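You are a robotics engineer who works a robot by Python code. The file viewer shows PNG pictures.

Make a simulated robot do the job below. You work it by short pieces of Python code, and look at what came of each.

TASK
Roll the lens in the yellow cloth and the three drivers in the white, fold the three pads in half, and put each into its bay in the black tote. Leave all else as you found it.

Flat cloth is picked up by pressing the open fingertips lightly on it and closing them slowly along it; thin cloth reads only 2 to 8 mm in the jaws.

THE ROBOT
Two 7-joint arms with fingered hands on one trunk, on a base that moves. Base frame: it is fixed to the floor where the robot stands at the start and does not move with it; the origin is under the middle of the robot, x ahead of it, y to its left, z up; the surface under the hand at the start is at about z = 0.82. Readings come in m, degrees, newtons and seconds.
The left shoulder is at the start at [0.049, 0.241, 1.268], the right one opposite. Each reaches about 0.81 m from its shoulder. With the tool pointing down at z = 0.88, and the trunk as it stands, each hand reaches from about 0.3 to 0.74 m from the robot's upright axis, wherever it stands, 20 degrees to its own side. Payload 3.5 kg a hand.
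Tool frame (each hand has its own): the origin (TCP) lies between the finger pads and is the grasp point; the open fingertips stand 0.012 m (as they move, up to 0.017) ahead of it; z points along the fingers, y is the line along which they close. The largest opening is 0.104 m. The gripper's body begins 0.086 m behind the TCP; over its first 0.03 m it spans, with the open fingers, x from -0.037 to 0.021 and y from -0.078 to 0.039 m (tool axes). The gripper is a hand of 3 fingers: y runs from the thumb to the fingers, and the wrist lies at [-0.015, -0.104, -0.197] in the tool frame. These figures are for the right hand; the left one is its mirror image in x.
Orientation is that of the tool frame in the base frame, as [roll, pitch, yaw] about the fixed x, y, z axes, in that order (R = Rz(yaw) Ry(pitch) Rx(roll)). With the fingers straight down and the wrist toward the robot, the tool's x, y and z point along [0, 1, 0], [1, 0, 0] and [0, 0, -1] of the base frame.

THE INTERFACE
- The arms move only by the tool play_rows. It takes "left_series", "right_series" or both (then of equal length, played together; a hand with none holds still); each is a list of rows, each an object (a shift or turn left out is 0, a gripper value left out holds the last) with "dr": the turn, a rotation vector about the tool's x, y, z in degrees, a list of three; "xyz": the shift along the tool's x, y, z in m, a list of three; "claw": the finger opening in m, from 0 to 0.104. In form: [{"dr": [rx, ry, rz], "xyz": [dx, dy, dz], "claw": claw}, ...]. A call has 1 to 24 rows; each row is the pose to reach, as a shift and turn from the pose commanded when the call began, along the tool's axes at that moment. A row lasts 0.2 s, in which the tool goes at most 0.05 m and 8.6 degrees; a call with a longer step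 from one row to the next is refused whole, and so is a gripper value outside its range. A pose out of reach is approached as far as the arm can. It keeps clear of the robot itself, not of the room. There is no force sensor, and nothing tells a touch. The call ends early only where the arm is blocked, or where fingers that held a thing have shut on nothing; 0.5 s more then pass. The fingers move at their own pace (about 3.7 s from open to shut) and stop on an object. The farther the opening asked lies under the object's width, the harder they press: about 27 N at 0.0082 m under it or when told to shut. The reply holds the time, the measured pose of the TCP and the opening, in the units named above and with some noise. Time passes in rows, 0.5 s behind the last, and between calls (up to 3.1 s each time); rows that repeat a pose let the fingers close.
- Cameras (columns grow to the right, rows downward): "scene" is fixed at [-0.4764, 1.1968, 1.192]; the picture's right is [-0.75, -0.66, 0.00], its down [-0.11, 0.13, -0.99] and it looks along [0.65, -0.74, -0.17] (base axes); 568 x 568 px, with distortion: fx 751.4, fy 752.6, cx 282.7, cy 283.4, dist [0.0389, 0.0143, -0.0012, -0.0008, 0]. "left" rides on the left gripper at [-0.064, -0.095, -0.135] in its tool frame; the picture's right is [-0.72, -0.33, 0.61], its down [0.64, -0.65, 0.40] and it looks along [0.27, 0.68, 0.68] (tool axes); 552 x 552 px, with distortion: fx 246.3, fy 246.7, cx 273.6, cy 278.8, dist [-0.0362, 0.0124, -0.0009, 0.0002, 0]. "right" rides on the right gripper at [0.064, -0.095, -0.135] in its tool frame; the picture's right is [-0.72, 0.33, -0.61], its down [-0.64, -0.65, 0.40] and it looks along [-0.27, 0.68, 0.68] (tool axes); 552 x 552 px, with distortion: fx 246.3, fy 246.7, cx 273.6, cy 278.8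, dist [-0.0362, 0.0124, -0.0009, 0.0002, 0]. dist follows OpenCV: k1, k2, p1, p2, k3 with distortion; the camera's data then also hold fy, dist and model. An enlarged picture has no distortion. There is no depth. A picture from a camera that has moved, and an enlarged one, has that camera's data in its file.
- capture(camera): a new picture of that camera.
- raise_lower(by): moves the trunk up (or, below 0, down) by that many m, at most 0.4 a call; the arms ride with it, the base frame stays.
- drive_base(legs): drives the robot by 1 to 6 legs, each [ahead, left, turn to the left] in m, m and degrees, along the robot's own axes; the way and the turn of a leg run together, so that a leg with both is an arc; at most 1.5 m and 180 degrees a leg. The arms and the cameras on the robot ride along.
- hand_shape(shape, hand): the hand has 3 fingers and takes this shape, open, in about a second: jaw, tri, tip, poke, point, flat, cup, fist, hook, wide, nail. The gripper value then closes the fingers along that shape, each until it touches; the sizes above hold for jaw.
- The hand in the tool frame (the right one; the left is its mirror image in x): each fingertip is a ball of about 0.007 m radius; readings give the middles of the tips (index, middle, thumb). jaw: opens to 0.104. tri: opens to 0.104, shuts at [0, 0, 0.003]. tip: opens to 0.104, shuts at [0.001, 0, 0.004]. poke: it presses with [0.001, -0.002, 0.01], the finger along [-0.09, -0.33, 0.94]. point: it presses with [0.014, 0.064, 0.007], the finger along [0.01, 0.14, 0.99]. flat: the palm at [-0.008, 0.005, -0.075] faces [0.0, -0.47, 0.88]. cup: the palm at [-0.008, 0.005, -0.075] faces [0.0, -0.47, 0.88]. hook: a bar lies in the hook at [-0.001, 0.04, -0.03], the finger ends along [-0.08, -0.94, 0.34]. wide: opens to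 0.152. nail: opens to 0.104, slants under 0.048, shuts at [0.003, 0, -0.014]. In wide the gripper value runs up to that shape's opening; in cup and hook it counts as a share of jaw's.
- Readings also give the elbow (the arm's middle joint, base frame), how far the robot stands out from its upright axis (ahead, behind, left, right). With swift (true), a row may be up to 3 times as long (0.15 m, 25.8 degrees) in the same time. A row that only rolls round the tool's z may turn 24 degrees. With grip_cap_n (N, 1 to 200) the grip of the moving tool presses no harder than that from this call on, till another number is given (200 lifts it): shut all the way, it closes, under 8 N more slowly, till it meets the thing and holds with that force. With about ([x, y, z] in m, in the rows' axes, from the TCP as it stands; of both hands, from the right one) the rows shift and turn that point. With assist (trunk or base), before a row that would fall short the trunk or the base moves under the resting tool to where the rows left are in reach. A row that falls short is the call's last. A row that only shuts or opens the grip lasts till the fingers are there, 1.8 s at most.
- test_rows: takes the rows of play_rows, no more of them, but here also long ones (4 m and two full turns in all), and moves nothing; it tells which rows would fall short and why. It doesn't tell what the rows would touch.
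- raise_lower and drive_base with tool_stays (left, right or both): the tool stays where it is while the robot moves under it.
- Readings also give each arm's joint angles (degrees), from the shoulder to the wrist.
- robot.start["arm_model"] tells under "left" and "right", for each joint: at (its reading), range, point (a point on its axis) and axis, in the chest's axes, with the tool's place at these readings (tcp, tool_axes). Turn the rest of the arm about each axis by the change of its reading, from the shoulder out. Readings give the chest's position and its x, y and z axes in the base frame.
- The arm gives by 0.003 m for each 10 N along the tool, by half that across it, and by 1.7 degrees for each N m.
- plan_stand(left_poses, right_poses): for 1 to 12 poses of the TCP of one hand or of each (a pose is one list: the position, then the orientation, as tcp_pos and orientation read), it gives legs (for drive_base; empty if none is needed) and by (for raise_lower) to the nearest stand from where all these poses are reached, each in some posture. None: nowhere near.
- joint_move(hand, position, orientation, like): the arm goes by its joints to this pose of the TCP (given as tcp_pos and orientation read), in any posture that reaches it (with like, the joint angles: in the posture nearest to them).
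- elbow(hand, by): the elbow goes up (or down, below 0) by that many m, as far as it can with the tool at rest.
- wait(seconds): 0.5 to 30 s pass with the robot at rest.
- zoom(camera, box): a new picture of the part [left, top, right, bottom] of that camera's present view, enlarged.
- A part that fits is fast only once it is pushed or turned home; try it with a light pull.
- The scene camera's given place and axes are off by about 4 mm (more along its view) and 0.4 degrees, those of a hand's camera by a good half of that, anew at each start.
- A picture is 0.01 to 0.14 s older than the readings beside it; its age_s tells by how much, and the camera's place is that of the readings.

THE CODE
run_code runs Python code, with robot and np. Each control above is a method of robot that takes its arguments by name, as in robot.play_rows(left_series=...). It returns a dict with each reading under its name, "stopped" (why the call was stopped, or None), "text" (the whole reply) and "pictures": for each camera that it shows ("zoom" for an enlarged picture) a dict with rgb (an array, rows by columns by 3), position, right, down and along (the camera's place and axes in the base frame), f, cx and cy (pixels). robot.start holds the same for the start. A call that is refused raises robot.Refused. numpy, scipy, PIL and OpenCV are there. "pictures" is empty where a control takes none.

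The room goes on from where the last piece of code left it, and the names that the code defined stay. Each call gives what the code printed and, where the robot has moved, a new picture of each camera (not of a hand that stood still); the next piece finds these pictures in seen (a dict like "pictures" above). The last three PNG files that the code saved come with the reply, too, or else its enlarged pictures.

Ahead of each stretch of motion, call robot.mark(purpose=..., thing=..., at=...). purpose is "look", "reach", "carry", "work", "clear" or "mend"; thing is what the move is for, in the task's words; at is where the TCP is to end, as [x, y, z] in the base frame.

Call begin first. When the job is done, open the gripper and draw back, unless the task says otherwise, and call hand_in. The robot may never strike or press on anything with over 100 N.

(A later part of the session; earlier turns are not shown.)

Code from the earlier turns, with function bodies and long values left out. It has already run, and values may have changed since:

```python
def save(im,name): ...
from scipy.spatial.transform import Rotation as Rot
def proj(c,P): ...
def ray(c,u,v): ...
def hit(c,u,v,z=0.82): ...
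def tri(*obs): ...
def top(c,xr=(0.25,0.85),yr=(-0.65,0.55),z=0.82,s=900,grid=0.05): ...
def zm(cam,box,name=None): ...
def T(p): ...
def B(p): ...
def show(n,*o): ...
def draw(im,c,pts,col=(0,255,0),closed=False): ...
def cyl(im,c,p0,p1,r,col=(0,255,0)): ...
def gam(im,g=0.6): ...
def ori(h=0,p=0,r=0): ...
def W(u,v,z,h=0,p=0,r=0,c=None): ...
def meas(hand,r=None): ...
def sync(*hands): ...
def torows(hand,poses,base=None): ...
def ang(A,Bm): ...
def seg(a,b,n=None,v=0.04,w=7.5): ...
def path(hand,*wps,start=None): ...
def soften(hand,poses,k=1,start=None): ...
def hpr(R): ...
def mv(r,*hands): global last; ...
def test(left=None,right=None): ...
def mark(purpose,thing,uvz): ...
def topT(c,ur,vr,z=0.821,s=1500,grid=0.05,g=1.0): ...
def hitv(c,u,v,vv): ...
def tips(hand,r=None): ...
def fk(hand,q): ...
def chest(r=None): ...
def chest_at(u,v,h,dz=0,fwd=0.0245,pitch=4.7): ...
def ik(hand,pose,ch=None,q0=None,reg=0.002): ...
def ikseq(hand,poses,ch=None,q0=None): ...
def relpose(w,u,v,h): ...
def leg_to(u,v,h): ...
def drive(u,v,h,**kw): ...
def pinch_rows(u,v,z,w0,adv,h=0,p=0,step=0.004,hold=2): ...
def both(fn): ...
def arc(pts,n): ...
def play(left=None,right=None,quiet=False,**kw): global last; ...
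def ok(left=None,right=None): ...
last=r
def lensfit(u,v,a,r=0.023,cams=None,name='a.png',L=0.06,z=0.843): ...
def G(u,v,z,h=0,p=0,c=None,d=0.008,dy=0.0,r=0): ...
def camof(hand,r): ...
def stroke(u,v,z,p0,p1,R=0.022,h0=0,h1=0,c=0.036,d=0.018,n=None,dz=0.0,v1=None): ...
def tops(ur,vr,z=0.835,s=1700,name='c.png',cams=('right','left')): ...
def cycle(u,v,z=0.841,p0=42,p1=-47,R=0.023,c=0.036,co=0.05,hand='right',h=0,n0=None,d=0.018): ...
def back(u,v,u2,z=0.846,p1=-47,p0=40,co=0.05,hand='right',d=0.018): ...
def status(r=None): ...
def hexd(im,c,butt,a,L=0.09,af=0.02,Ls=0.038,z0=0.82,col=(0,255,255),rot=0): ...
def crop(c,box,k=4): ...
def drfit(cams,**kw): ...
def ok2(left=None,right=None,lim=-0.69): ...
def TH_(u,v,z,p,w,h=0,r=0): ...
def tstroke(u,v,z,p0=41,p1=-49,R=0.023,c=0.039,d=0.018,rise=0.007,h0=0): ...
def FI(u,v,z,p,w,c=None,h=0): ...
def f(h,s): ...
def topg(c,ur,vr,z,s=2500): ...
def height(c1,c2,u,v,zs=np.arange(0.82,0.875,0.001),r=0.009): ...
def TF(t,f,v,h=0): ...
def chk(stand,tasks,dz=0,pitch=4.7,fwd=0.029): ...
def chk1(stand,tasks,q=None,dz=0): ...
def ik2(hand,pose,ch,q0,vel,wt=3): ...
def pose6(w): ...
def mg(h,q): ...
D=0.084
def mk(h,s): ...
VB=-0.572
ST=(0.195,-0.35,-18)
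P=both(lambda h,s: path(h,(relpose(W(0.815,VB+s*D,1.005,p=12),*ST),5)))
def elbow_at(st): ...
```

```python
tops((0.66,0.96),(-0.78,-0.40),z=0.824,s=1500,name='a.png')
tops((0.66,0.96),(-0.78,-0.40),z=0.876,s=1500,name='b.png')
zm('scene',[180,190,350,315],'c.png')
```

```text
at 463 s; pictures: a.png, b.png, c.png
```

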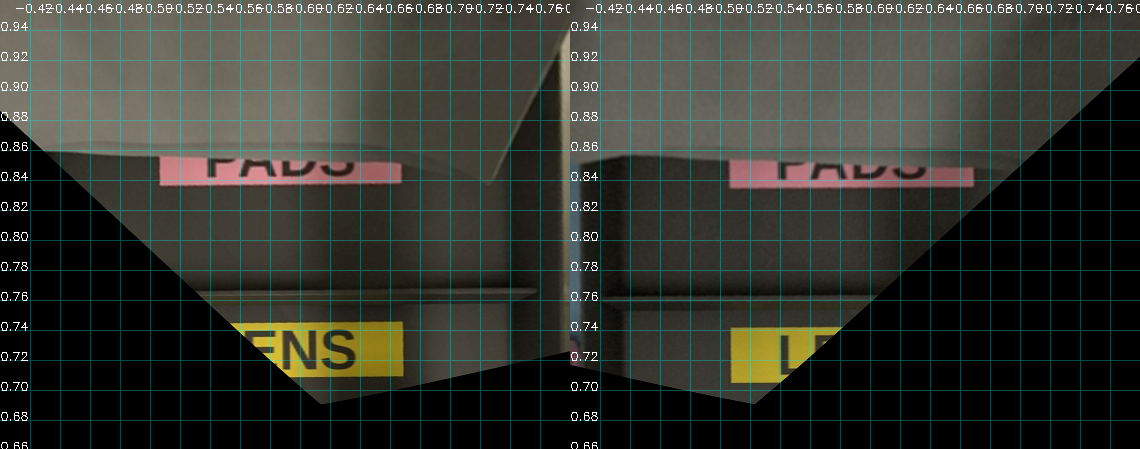

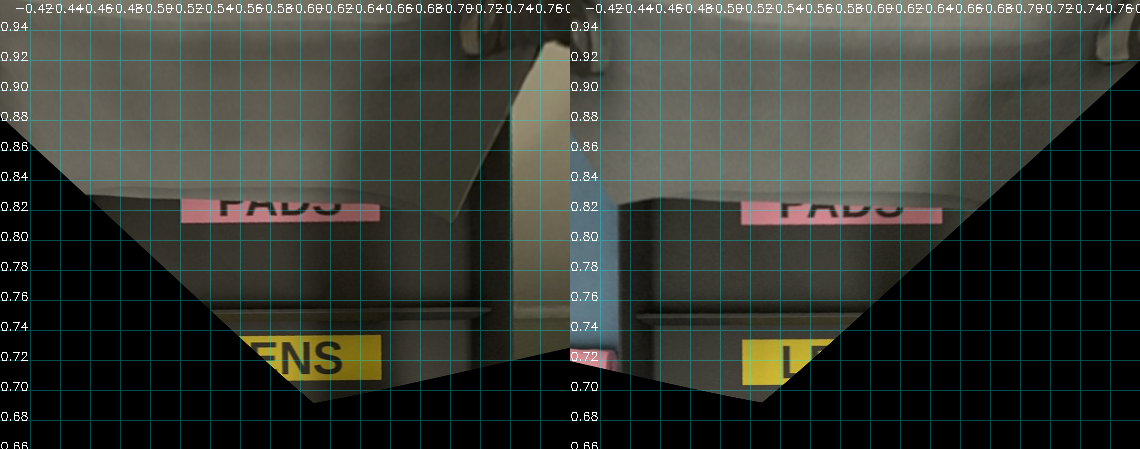

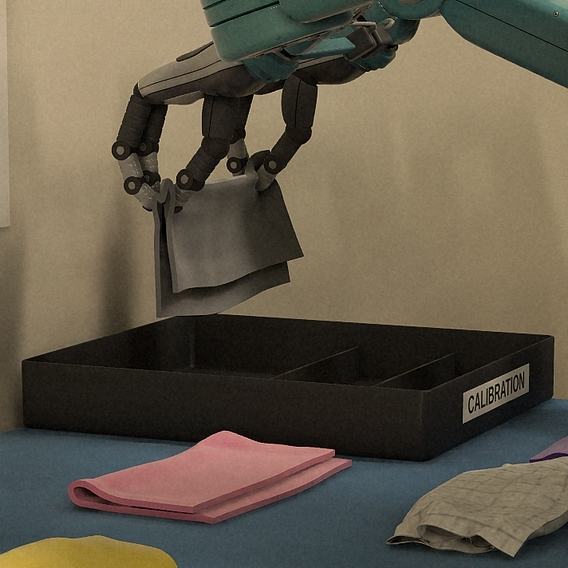

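```python
VB=-0.578
mark('carry','grey pad',[0.803,VB,0.842])
A=arc([(0.817,1.005,12,0),(0.858,0.985,19,0),(0.884,0.94,25,0)],5)
P=both(lambda h,s:[W(a[0],VB+s*D,a[1],p=a[2]) for a in A])
if ok2(**P,lim=-0.70): play(**P)
zm('scene',[180,200,320,315],'c.png')
tops((0.70,0.98),(-0.78,-0.40),z=0.835,s=1500,name='a.png')
```

```text
left T [ 0.8835 -0.4937  0.9406] hpr [ 0.  24.9  0.3] w 0.0076 err [-0.5  0.3  0.6] 0.3 q [71.5, 0.1, -86.4, 47.1, 5.4, -63.4, 91.0]
right T [ 0.8834 -0.6615  0.9403] hpr [ 0.1 24.8  0.1] w 0.0029 err [-0.6  0.5  0.3] 0.2 q [62.2, -2.1, -24.9, 29.7, 28.6, -23.7, -10.0]
base [ 0.1963 -0.3439] -17.7 chest [ 0.2251 -0.354   1.2676] t 464.4 stopped None
out [0.79, 0.24, 0.29, 0.3] elbows [ 0.57 -0.24  1.15] [ 0.43 -0.65  1.13]
at 465 s; pictures: scene, right, left, c.png, a.png
```

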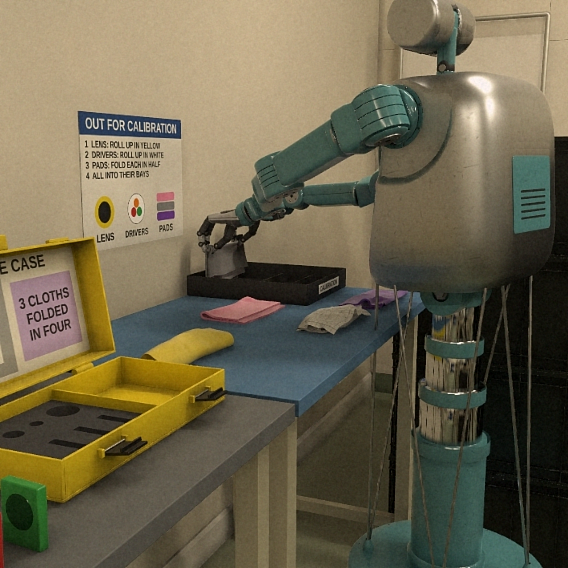

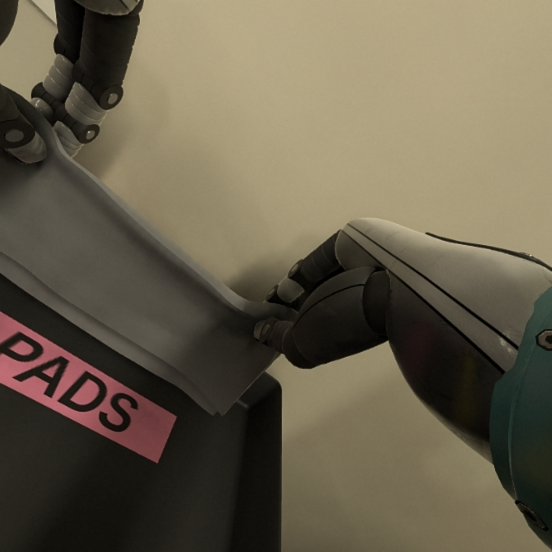

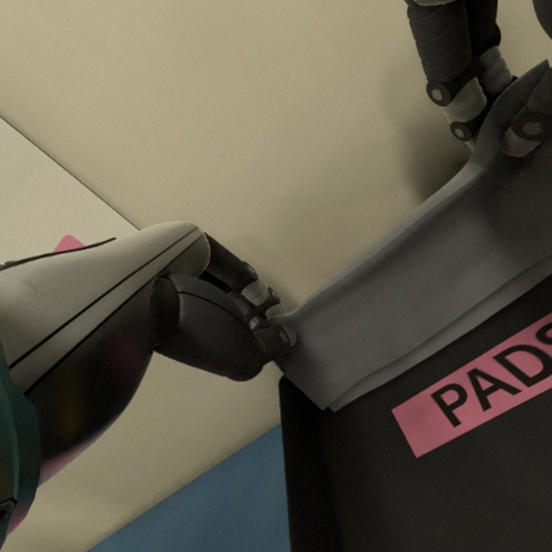

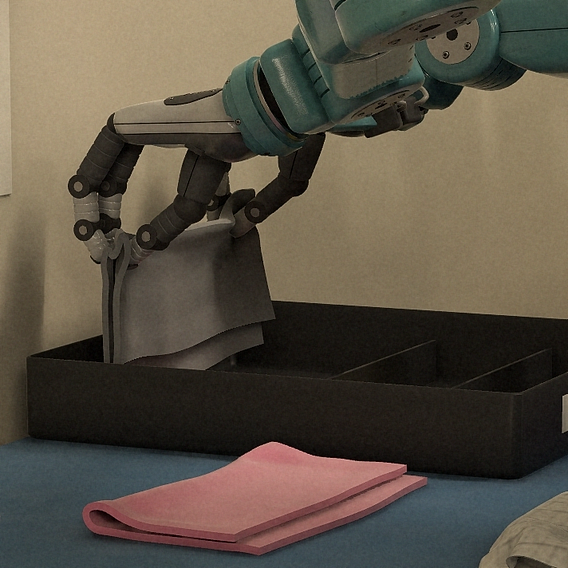

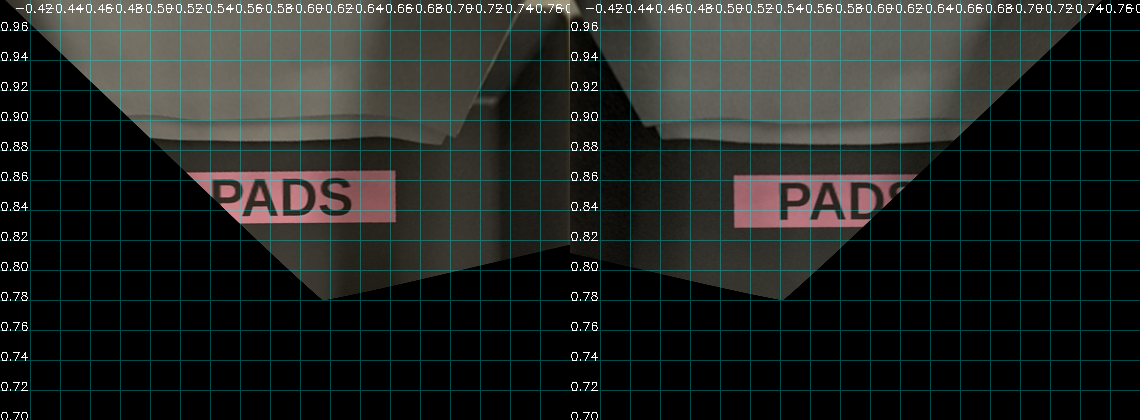

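```python
A=arc([(0.884,0.94,25,0),(0.876,0.926,25,0),(0.859,0.913,25,0),(0.837,0.898,24,0),(0.817,0.878,19,0),(0.804,0.858,12,0),(0.799,0.844,6,0)],9)
P=both(lambda h,s:[W(a[0],VB+s*D,a[1],p=a[2]) for a in A])
if ok2(**P,lim=-0.70): play(**P)
zm('scene',[180,215,320,315],'c.png')
tops((0.70,0.98),(-0.78,-0.40),z=0.835,s=1500,name='a.png')
```

```text
left T [ 0.7985 -0.4948  0.8438] hpr [-0.1  6.  -0.1] w 0.0071 err [-0.5 -0.8 -0.2] 0.1 q [63.9, -0.3, -83.4, 49.2, 17.3, -64.9, 85.3]
right T [ 0.7991 -0.6618  0.8453] hpr [0.2 6.  0. ] w 0.0029 err [0.1 0.2 1.3] 0.2 q [52.4, 1.8, -27.5, 40.9, 23.0, -42.1, -2.7]
base [ 0.1963 -0.3439] -17.7 chest [ 0.2252 -0.3541  1.2676] t 467.5 stopped None
out [0.72, 0.24, 0.29, 0.3] elbows [ 0.56 -0.24  1.11] [ 0.4  -0.66  1.08]
at 468 s; pictures: scene, right, left, c.png, a.png
```

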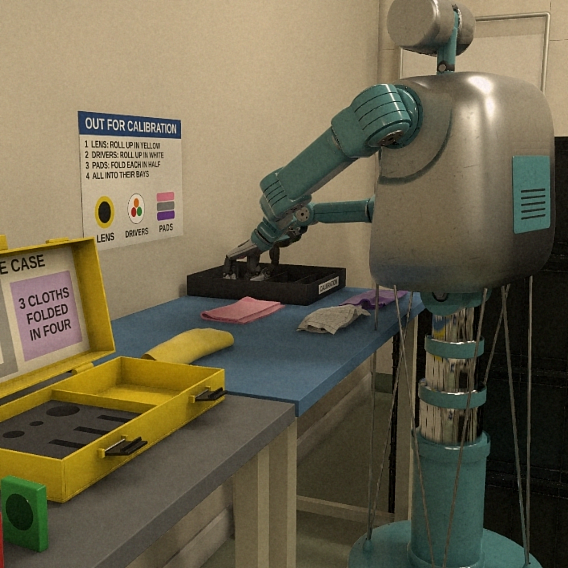

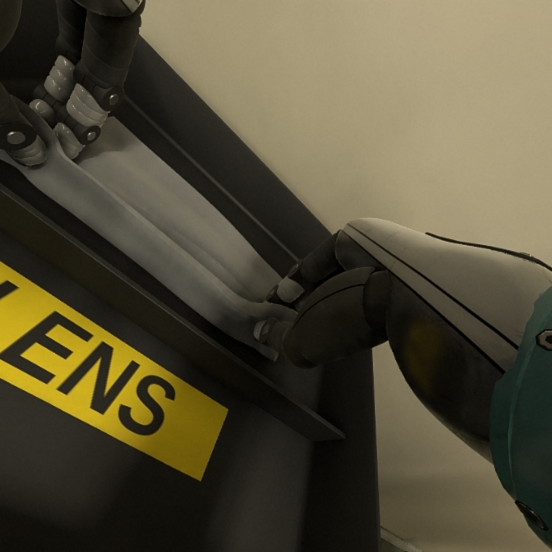

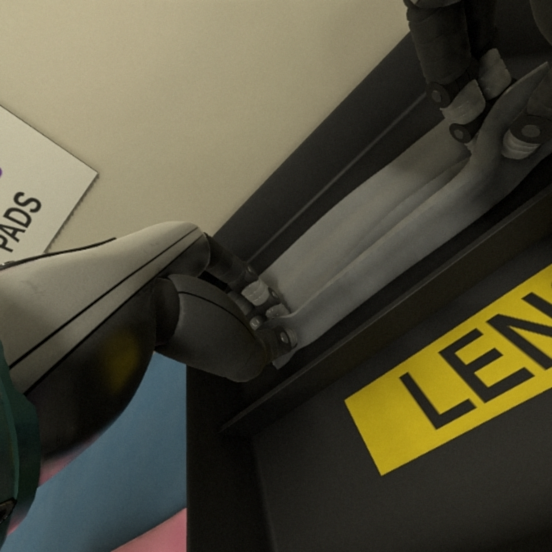

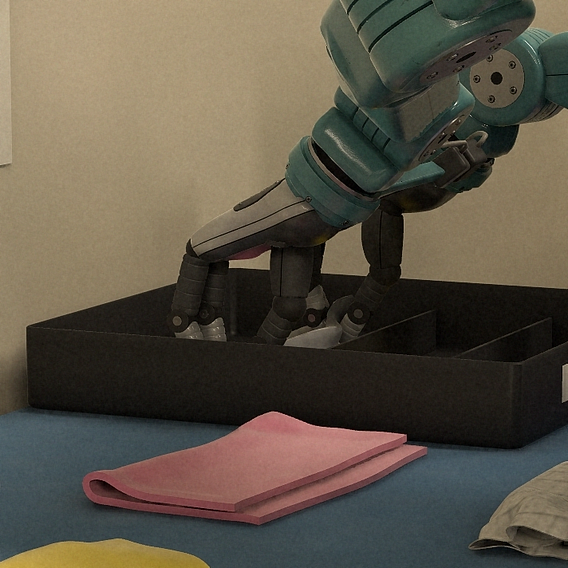

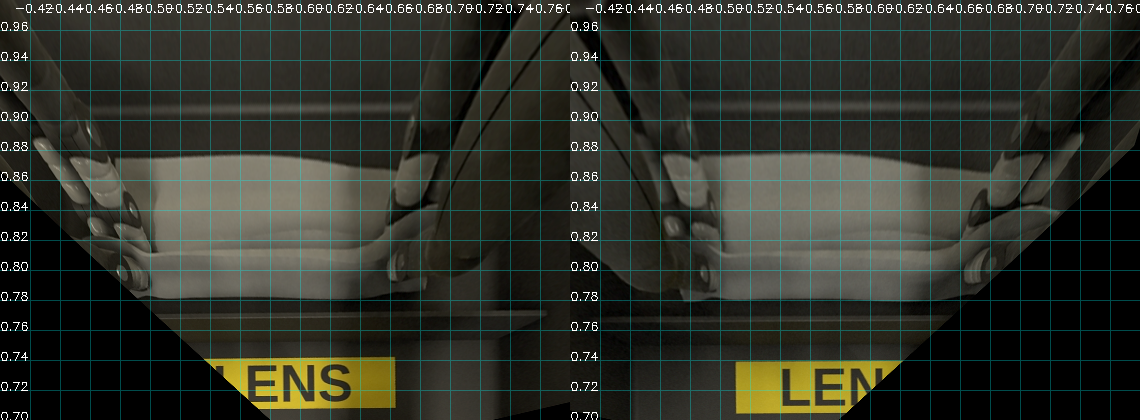

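```python
a=zm('left',[220,250,360,390]); b=zm('right',[190,250,330,390])
save(np.hstack([gam(a['rgb'],0.6),gam(b['rgb'],0.6)]),'a.png')
a=zm('left',[400,60,552,212]); b=zm('right',[0,60,152,212])
save(np.hstack([gam(a['rgb'],0.6),gam(b['rgb'],0.6)]),'b.png')
```

```text
at 468 s; pictures: a.png, b.png
```

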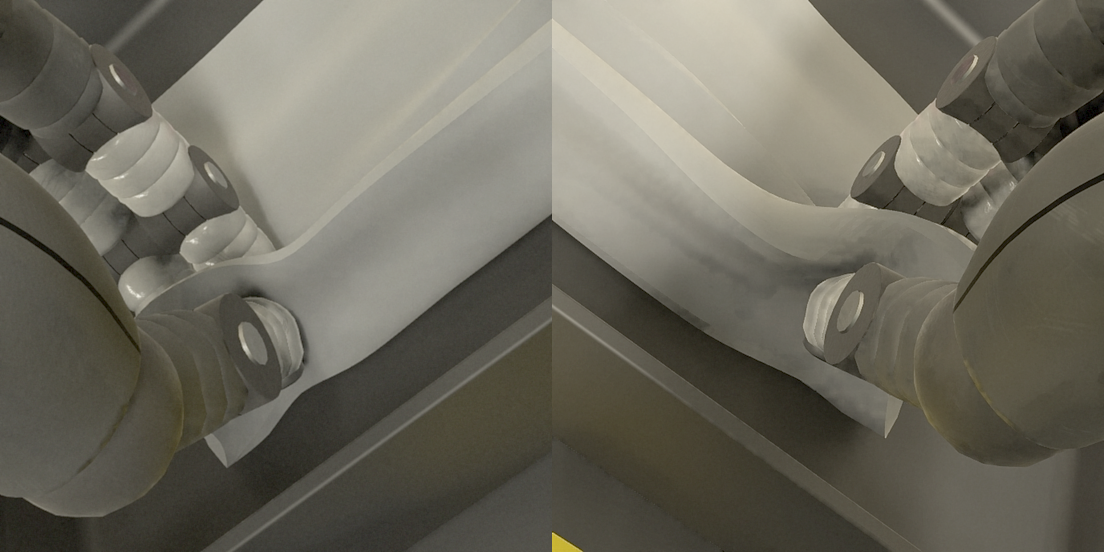

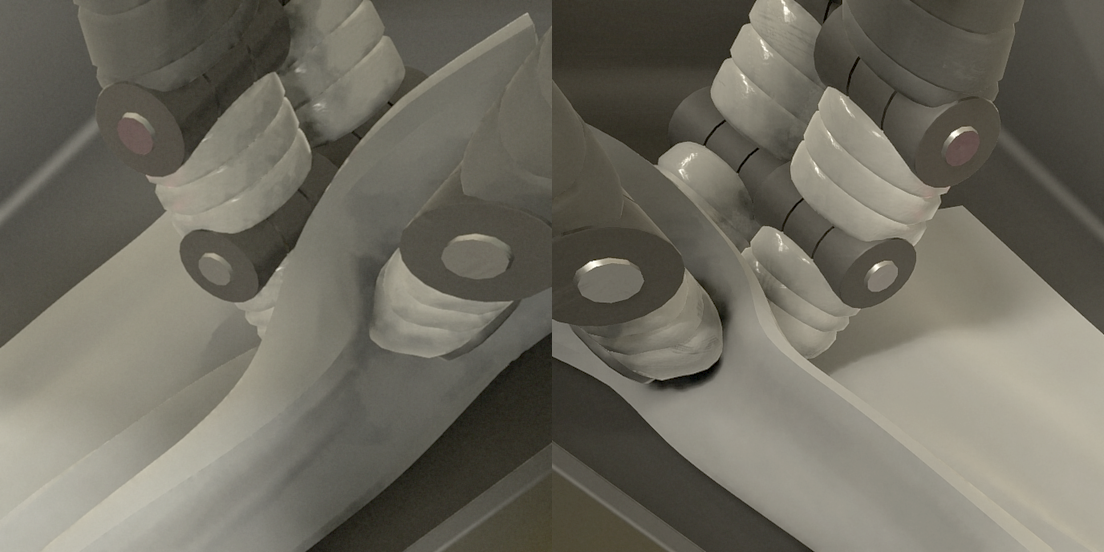

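```python
mark('clear','grey pad',[0.795,VB,0.925])
def f(h,s):
    v=VB+s*D
    return [W(0.799,v,0.844,p=6,c=0.012),W(0.799,v,0.845,p=5,c=0.018),W(0.799,v,0.850,p=4,c=0.024),W(0.799,v,0.860,p=3,c=0.029),W(0.798,v,0.88,p=1,c=0.034),W(0.797,v,0.905,p=-2,c=0.039),W(0.795,v,0.925,p=-5,c=0.044)]
P=both(f)
if ok2(**P,lim=-0.70): play(**P)
zm('scene',[180,215,320,315],'c.png')
tops((0.70,0.98),(-0.78,-0.40),z=0.835,s=1500,name='a.png')
```

```text
left T [ 0.7944 -0.4938  0.9255] hpr [ 0.1 -5.1 -0.2] w 0.0433 err [-0.6  0.2  0.5] 0.2 q [72.3, 3.2, -76.2, 56.3, 34.2, -76.6, 73.3]
right T [ 0.7949 -0.6613  0.9255] hpr [ 0.1 -4.9  0. ] w 0.042 err [-0.1  0.7  0.5] 0.1 q [62.3, 1.0, -27.4, 42.9, 23.7, -64.5, -0.4]
base [ 0.1963 -0.344 ] -17.7 chest [ 0.2254 -0.3541  1.2673] t 470.4 stopped None
out [0.74, 0.24, 0.3, 0.3] elbows [ 0.58 -0.23  1.16] [ 0.43 -0.66  1.12]
at 470 s; pictures: scene, right, left, c.png, a.png
```

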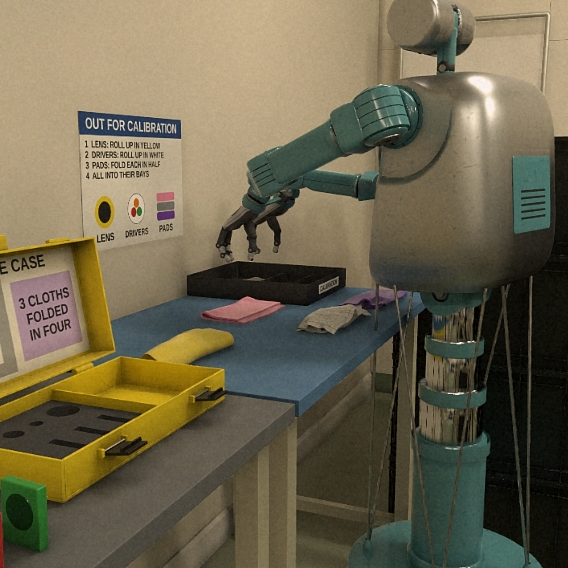

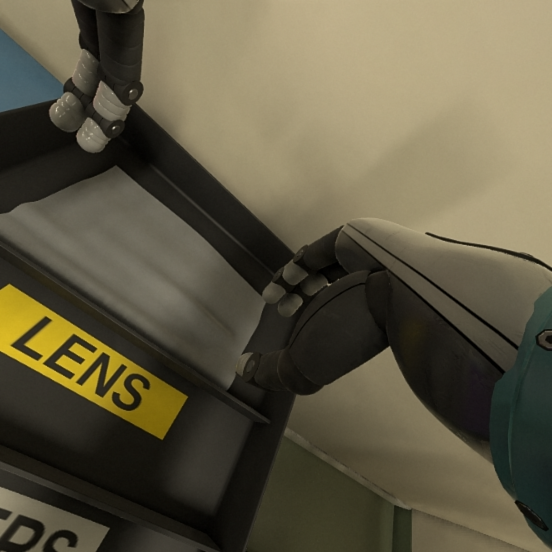

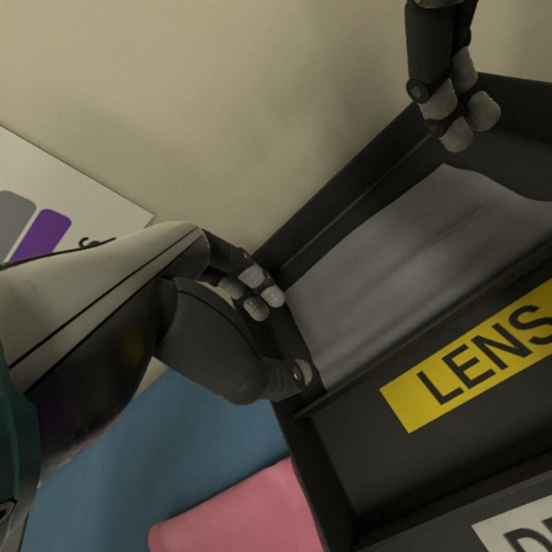

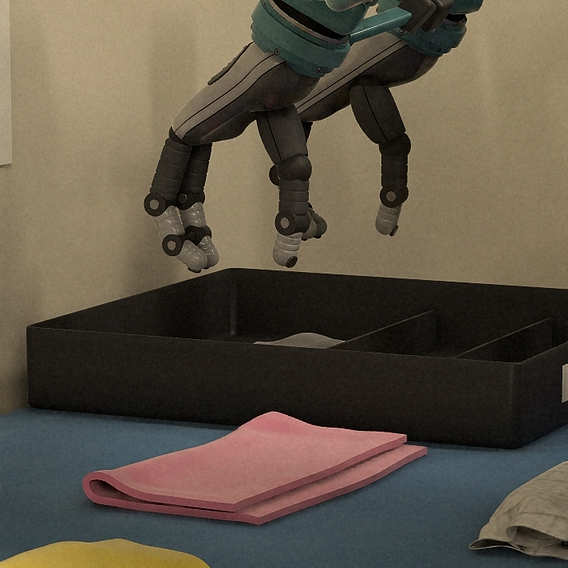

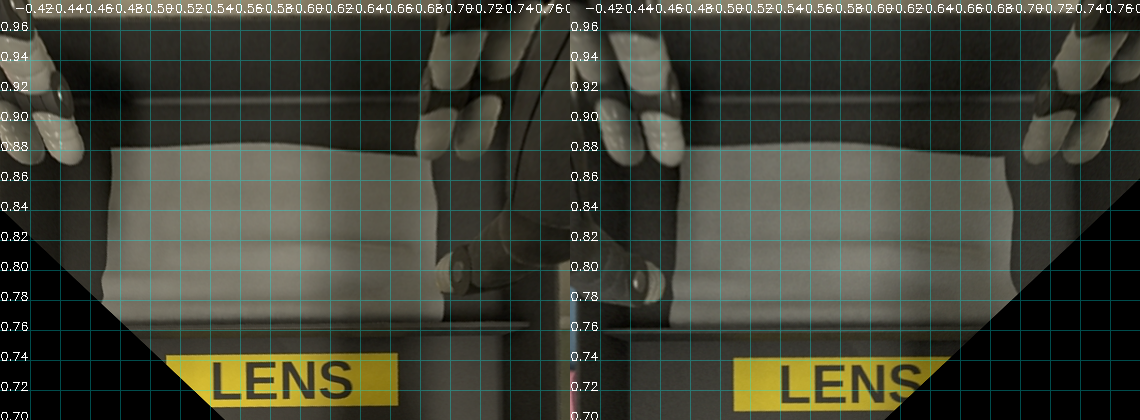

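```python
a=zm('left',[250,270,390,410]); b=zm('right',[160,265,300,405])
save(np.hstack([gam(a['rgb'],0.6),gam(b['rgb'],0.6)]),'a.png')
a=zm('left',[400,120,552,272]); b=zm('right',[0,130,152,282])
save(np.hstack([gam(a['rgb'],0.6),gam(b['rgb'],0.6)]),'b.png')
save(gam(zm('scene',[232,262,282,292])['rgb'],0.6),'c.png')
```

```text
at 470 s; pictures: a.png, b.png, c.png
```

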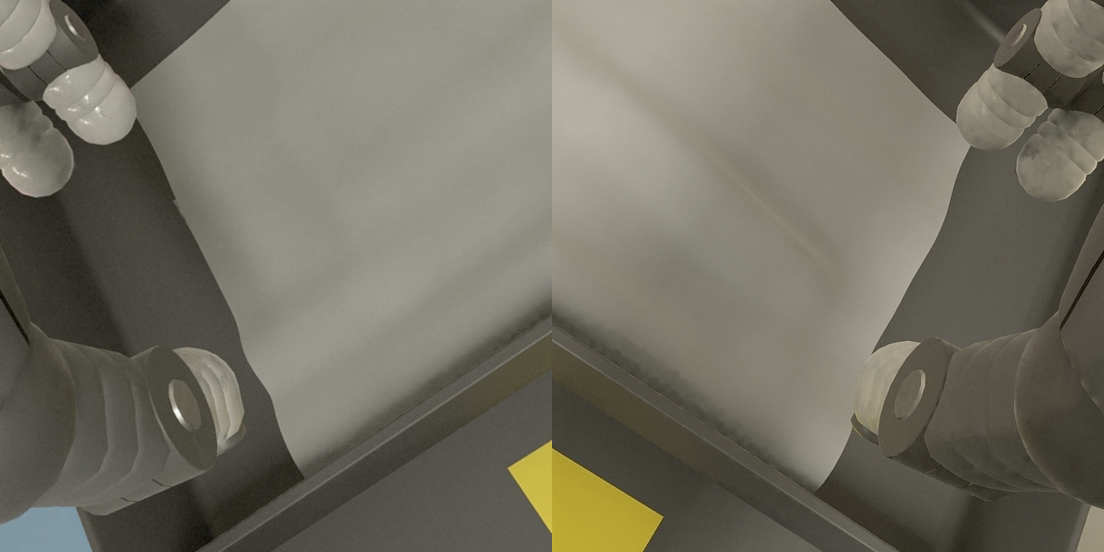

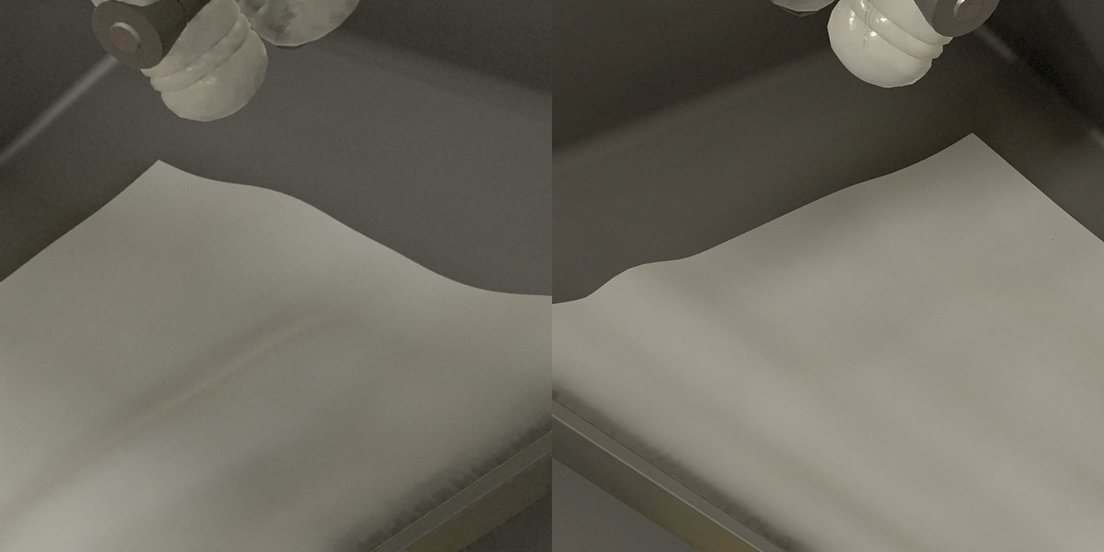

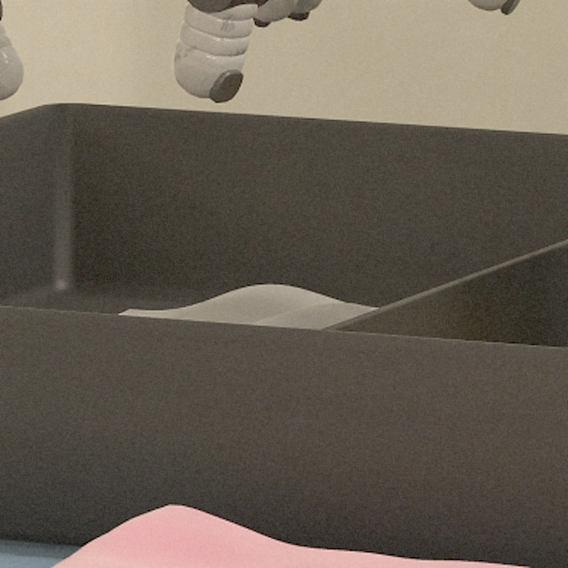

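```python
a=zm('left',[250,270,390,410])
print('notch',T(hit(a,174,200,0.828)))
tops((0.72,0.94),(-0.76,-0.42),z=0.86,s=1700,name='a.png')
print(last['left_fingertips'],last['right_fingertips'])
```

```text
notch [ 0.8451 -0.4688  0.828 ]
[[-0.0063, 0.0296, 0.0041], [0.0111, 0.0286, 0.0042], [0.0008, -0.0299, 0.0022]] [[0.0056, 0.0283, 0.004], [-0.0106, 0.0288, 0.0039], [-0.0013, -0.0291, 0.0026]]
at 470 s; pictures: a.png
```

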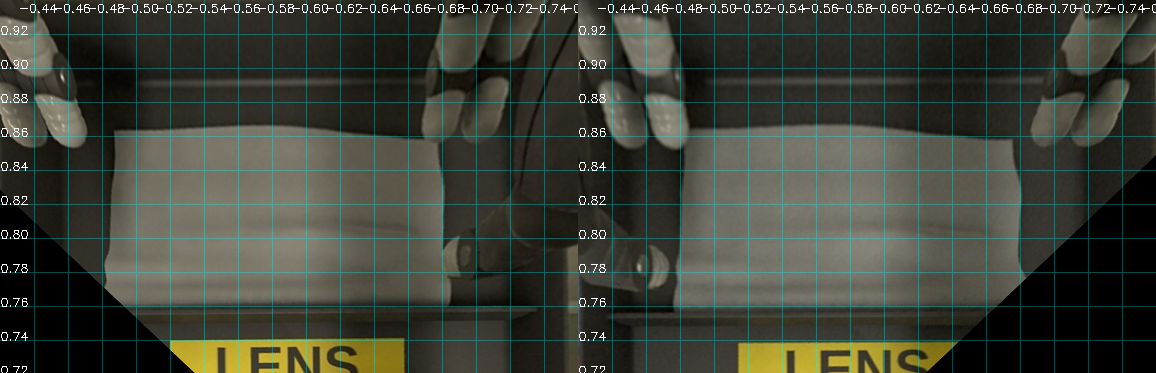

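```python
VB=-0.582
mark('mend','grey pad',[0.793,VB,0.842])
def f(h,s):
    v=VB+s*D
    a=TH_(0.771,v,0.853,-3,0.032); b=TH_(0.771,v,0.839,-3,0.032)
    return path(h,(a,3),(b,2))+[b]
P=both(f)
if ok2(**P,lim=-0.70): play(**P)
for h in('left','right'): print(np.round([T(t) for t in tips(h)],4))
a=zm('left',[220,250,360,390]); b=zm('right',[190,250,330,390])
save(np.hstack([gam(a['rgb'],0.6),gam(b['rgb'],0.6)]),'a.png')
```

```text
left T [ 0.7967 -0.4977  0.8434] hpr [ 0.2 -2.8 -0.2] w 0.0298 err [2.1 0.3 2.1] 0.3 q [67.8, -3.4, -84.4, 40.0, 32.2, -62.0, 76.9]
right T [ 0.7964 -0.6654  0.8437] hpr [ 0.1 -2.9 -0.1] w 0.0305 err [1.7 0.6 2.4] 0.2 q [65.0, -4.0, -25.9, 17.0, 26.2, -42.3, -9.2]
base [ 0.1964 -0.3439] -17.7 chest [ 0.2258 -0.354   1.2674] t 472.3 stopped None
out [0.73, 0.24, 0.3, 0.3] elbows [ 0.56 -0.26  1.13] [ 0.44 -0.64  1.14]
[[ 0.8197 -0.5033  0.8389]
 [ 0.8198 -0.4855  0.8379]
 [ 0.7746 -0.4977  0.8419]]
[[ 0.8198 -0.6591  0.839 ]
 [ 0.8194 -0.6763  0.8381]
 [ 0.7736 -0.6652  0.8417]]
at 472 s; pictures: scene, right, left, a.png
```

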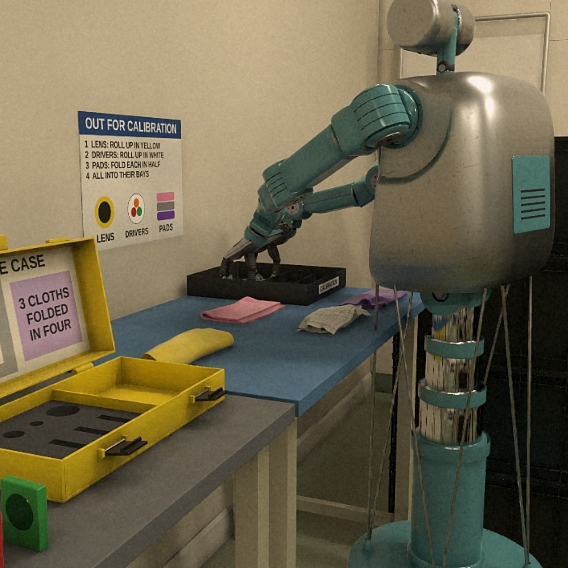

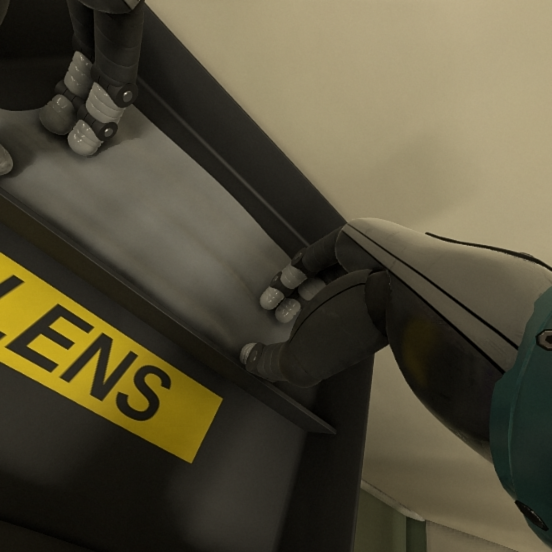

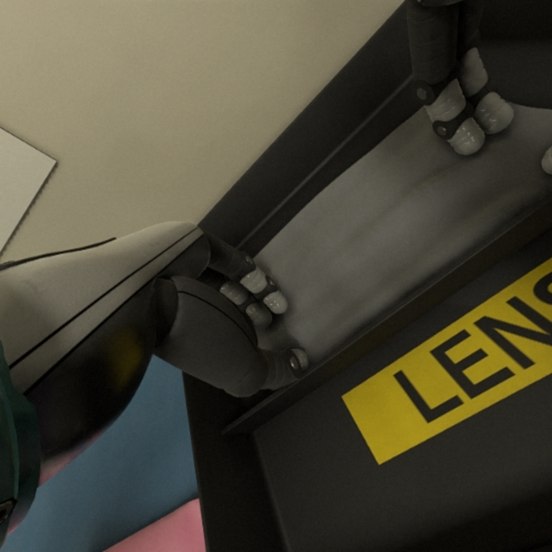

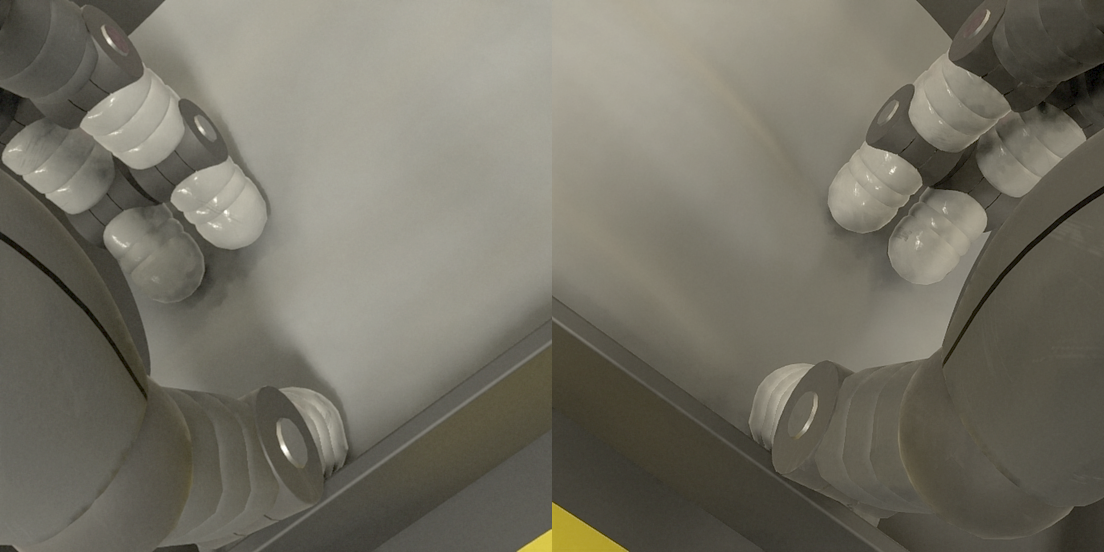

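```python
def f(h,s):
    v=VB+s*D
    o=[W(0.797,v,0.8415,p=p,c=w) for w,p in[(0.026,-1),(0.021,0),(0.016,0),(0.011,0),(0.006,0),(0.0,0),(0,0)]]
    return o+[W(0.797,v,0.8425,p=0,c=0),W(0.799,v,0.85,p=1,c=0),W(0.802,v,0.865,p=4,c=0)]
P=both(f)
if ok2(**P,lim=-0.70): play(**P,grip_cap_n=25)
a=zm('left',[200,220,380,400]); b=zm('right',[170,220,350,400])
save(np.hstack([gam(a['rgb'],0.6),gam(b['rgb'],0.6)]),'a.png')
zm('scene',[200,235,300,305],'c.png')
```

```text
left T [ 0.8027 -0.4975  0.8656] hpr [ 0.1  4.1 -0.2] w 0.0034 err [0.7 0.5 0.6] 0.2 q [68.5, 0.5, -86.5, 50.8, 24.9, -66.4, 84.5]
right T [ 0.8019 -0.6656  0.8652] hpr [ 0.   3.9 -0.2] w 0.0022 err [-0.1  0.4  0.2] 0.2 q [55.5, 3.4, -31.9, 42.0, 26.0, -46.5, 0.2]
base [ 0.1963 -0.3439] -17.7 chest [ 0.2257 -0.354   1.2667] t 475.4 stopped None
out [0.72, 0.24, 0.3, 0.31] elbows [ 0.57 -0.24  1.13] [ 0.41 -0.67  1.09]
at 476 s; pictures: scene, right, left, a.png, c.png
```

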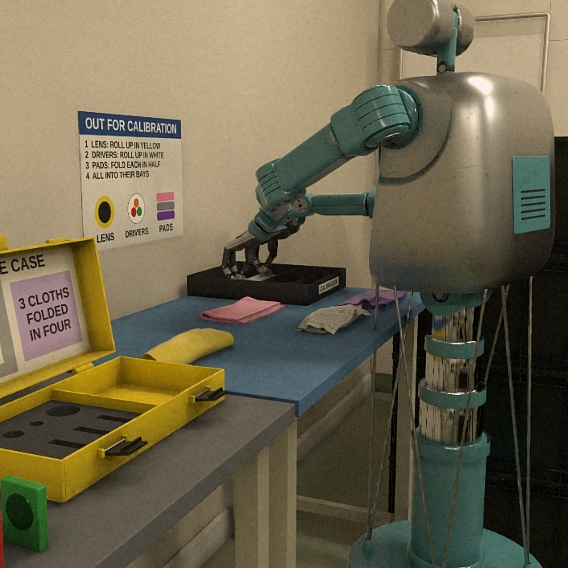

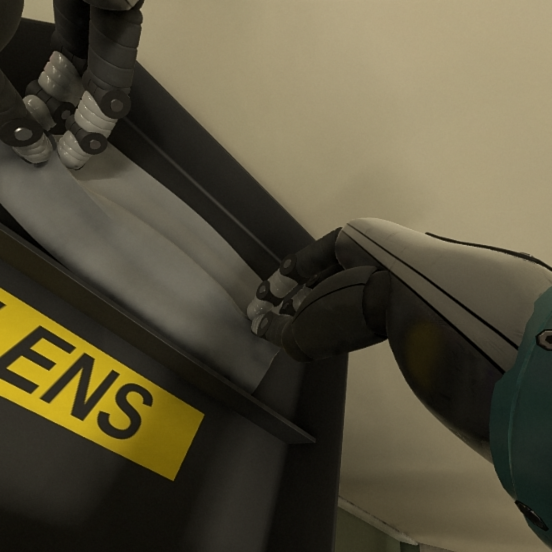

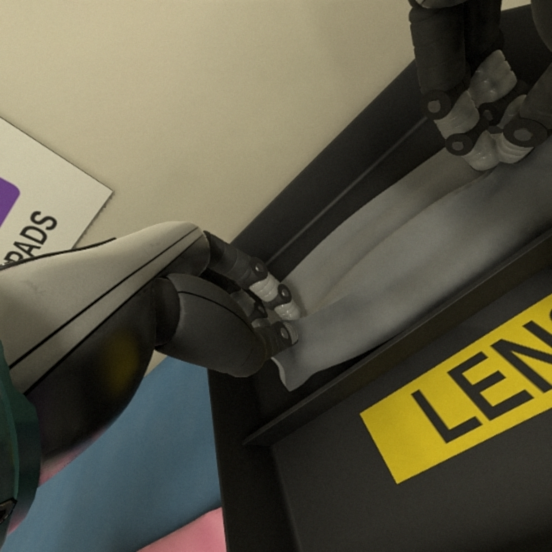

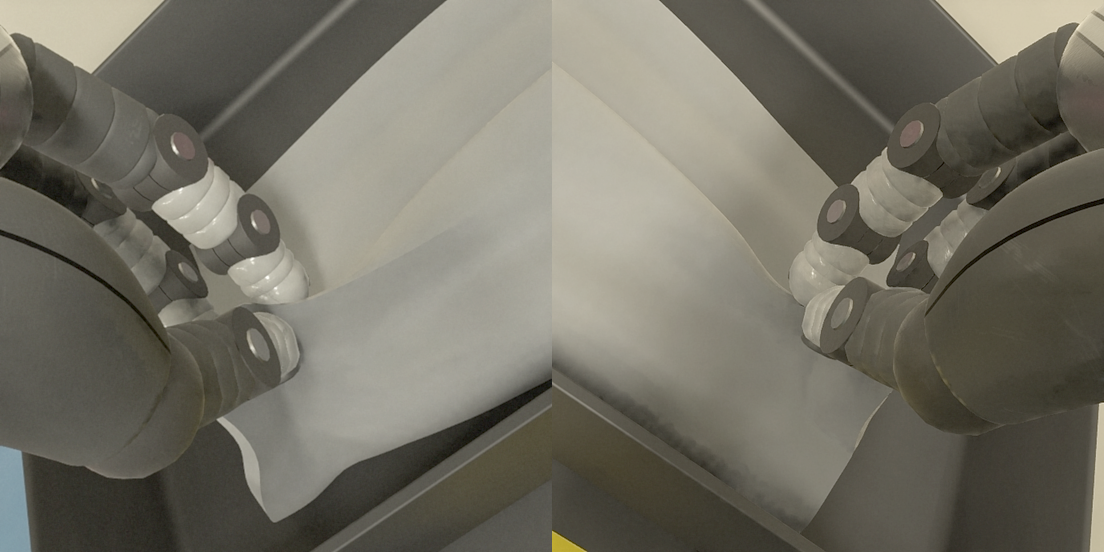

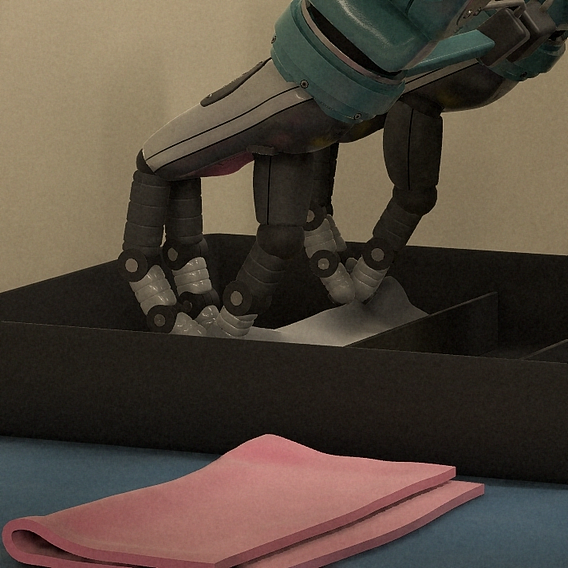

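```python
A=arc([(0.802,0.865,4,0),(0.815,0.905,8,0),(0.835,0.945,13,0),(0.866,0.975,18,0)],7)
P=both(lambda h,s:[W(a[0],VB+s*(D-0.001),a[1],p=a[2]) for a in A])
if ok2(**P,lim=-0.70): play(**P)
cz=zm('scene',[190,210,280,300],'c.png')
tops((0.74,0.98),(-0.78,-0.40),z=0.85,s=1500,name='a.png')
```

```text
left T [ 0.8663 -0.4989  0.9756] hpr [-0.  18.1  0.1] w 0.0013 err [0.3 0.1 0.6] 0.1 q [77.3, 2.6, -86.5, 54.8, 18.5, -69.8, 85.3]
right T [ 0.8661 -0.6644  0.9753] hpr [-0.  17.8  0.1] w 0.0017 err [0.1 0.6 0.3] 0.2 q [62.4, 2.2, -29.4, 43.6, 25.4, -41.7, 0.5]
base [ 0.1963 -0.3439] -17.7 chest [ 0.2253 -0.3541  1.2676] t 477.6 stopped None
out [0.78, 0.24, 0.3, 0.31] elbows [ 0.59 -0.23  1.18] [ 0.43 -0.67  1.12]
at 478 s; pictures: scene, right, left, c.png, a.png
```

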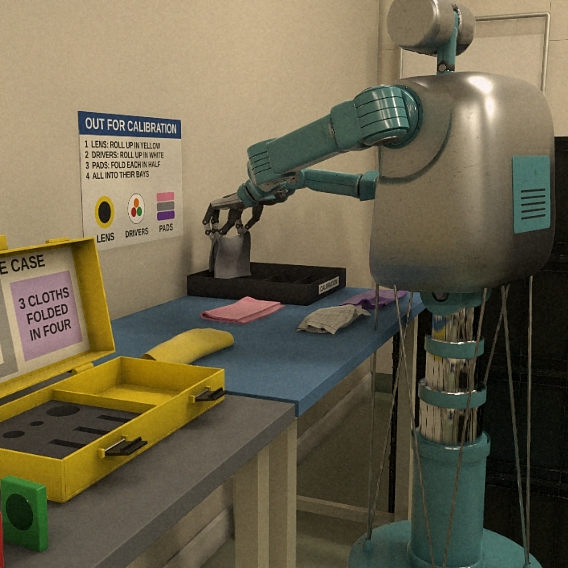

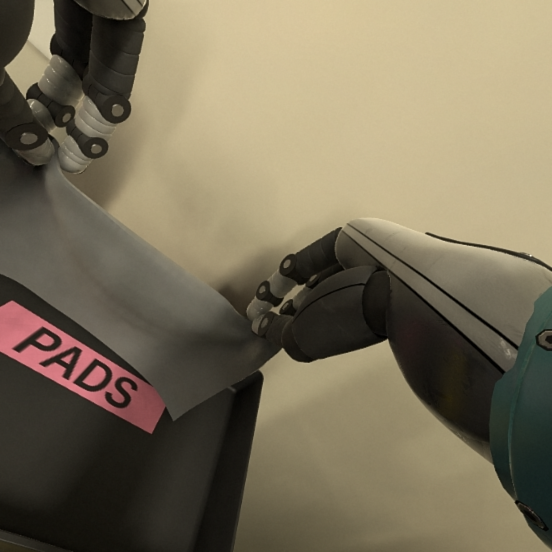

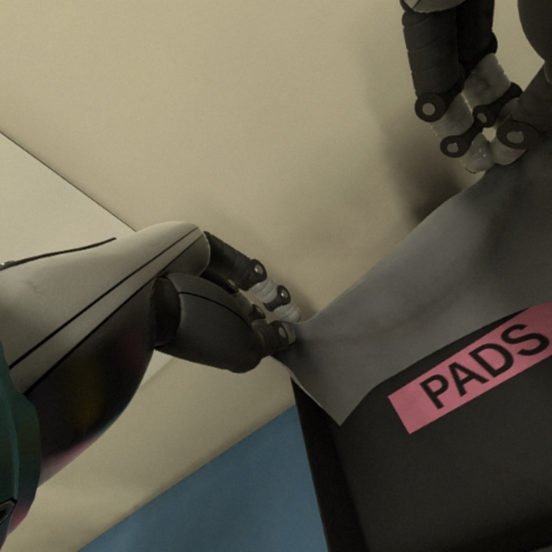

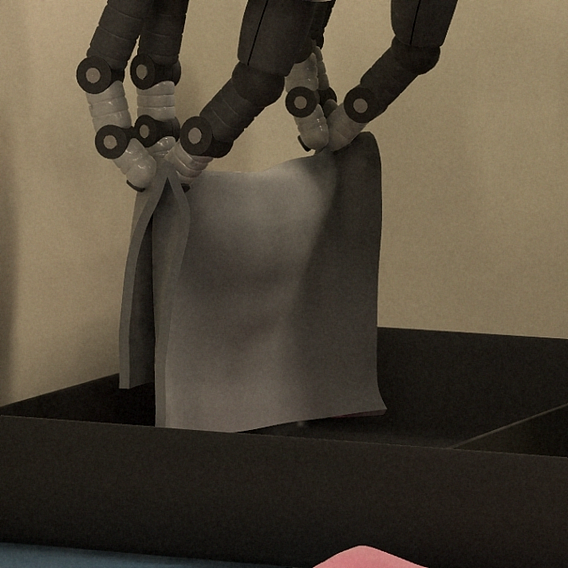

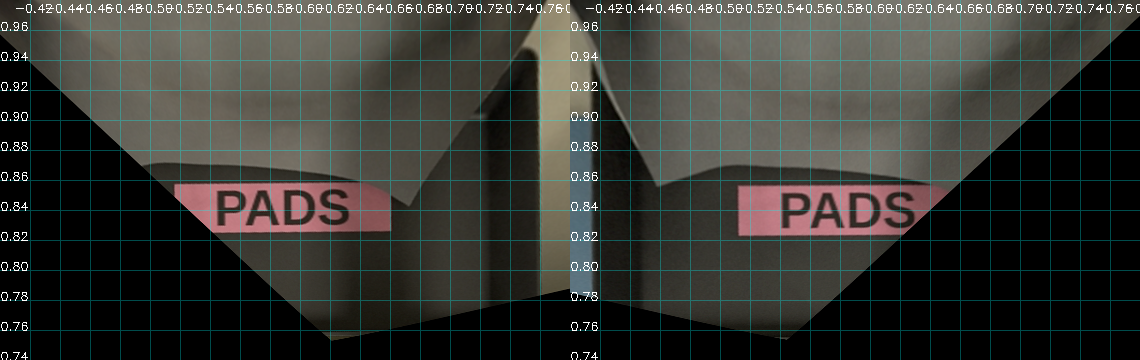

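```python
DD=D-0.001
A=[(0.878,0.970,22),(0.885,0.960,25),(0.885,0.951,25),(0.877,0.944,25),(0.866,0.939,25),(0.856,0.934,25),(0.848,0.929,25)]
P=both(lambda h,s:[W(a[0],VB+s*DD,a[1],p=a[2]) for a in A])
if ok2(**P,lim=-0.70): play(**P)
cz=zm('scene',[190,215,280,305],'c.png')
tops((0.74,0.98),(-0.78,-0.40),z=0.828,s=1500,name='a.png')
```

```text
left T [ 0.8482 -0.4987  0.9288] hpr [ 0.1 24.9  0. ] w 0.0006 err [ 0.2  0.3 -0.2] 0.1 q [71.7, 2.1, -92.8, 56.7, 7.0, -70.4, 97.3]
right T [ 0.848  -0.6647  0.9293] hpr [ 0.1 24.9 -0.1] w 0.0004 err [0.  0.3 0.3] 0.2 q [50.9, 4.7, -28.0, 52.1, 21.7, -31.4, 1.3]
base [ 0.1963 -0.3439] -17.7 chest [ 0.2255 -0.3541  1.2675] t 480.3 stopped None
out [0.76, 0.24, 0.3, 0.32] elbows [ 0.58 -0.23  1.15] [ 0.39 -0.67  1.08]
at 481 s; pictures: scene, right, left, c.png, a.png
```

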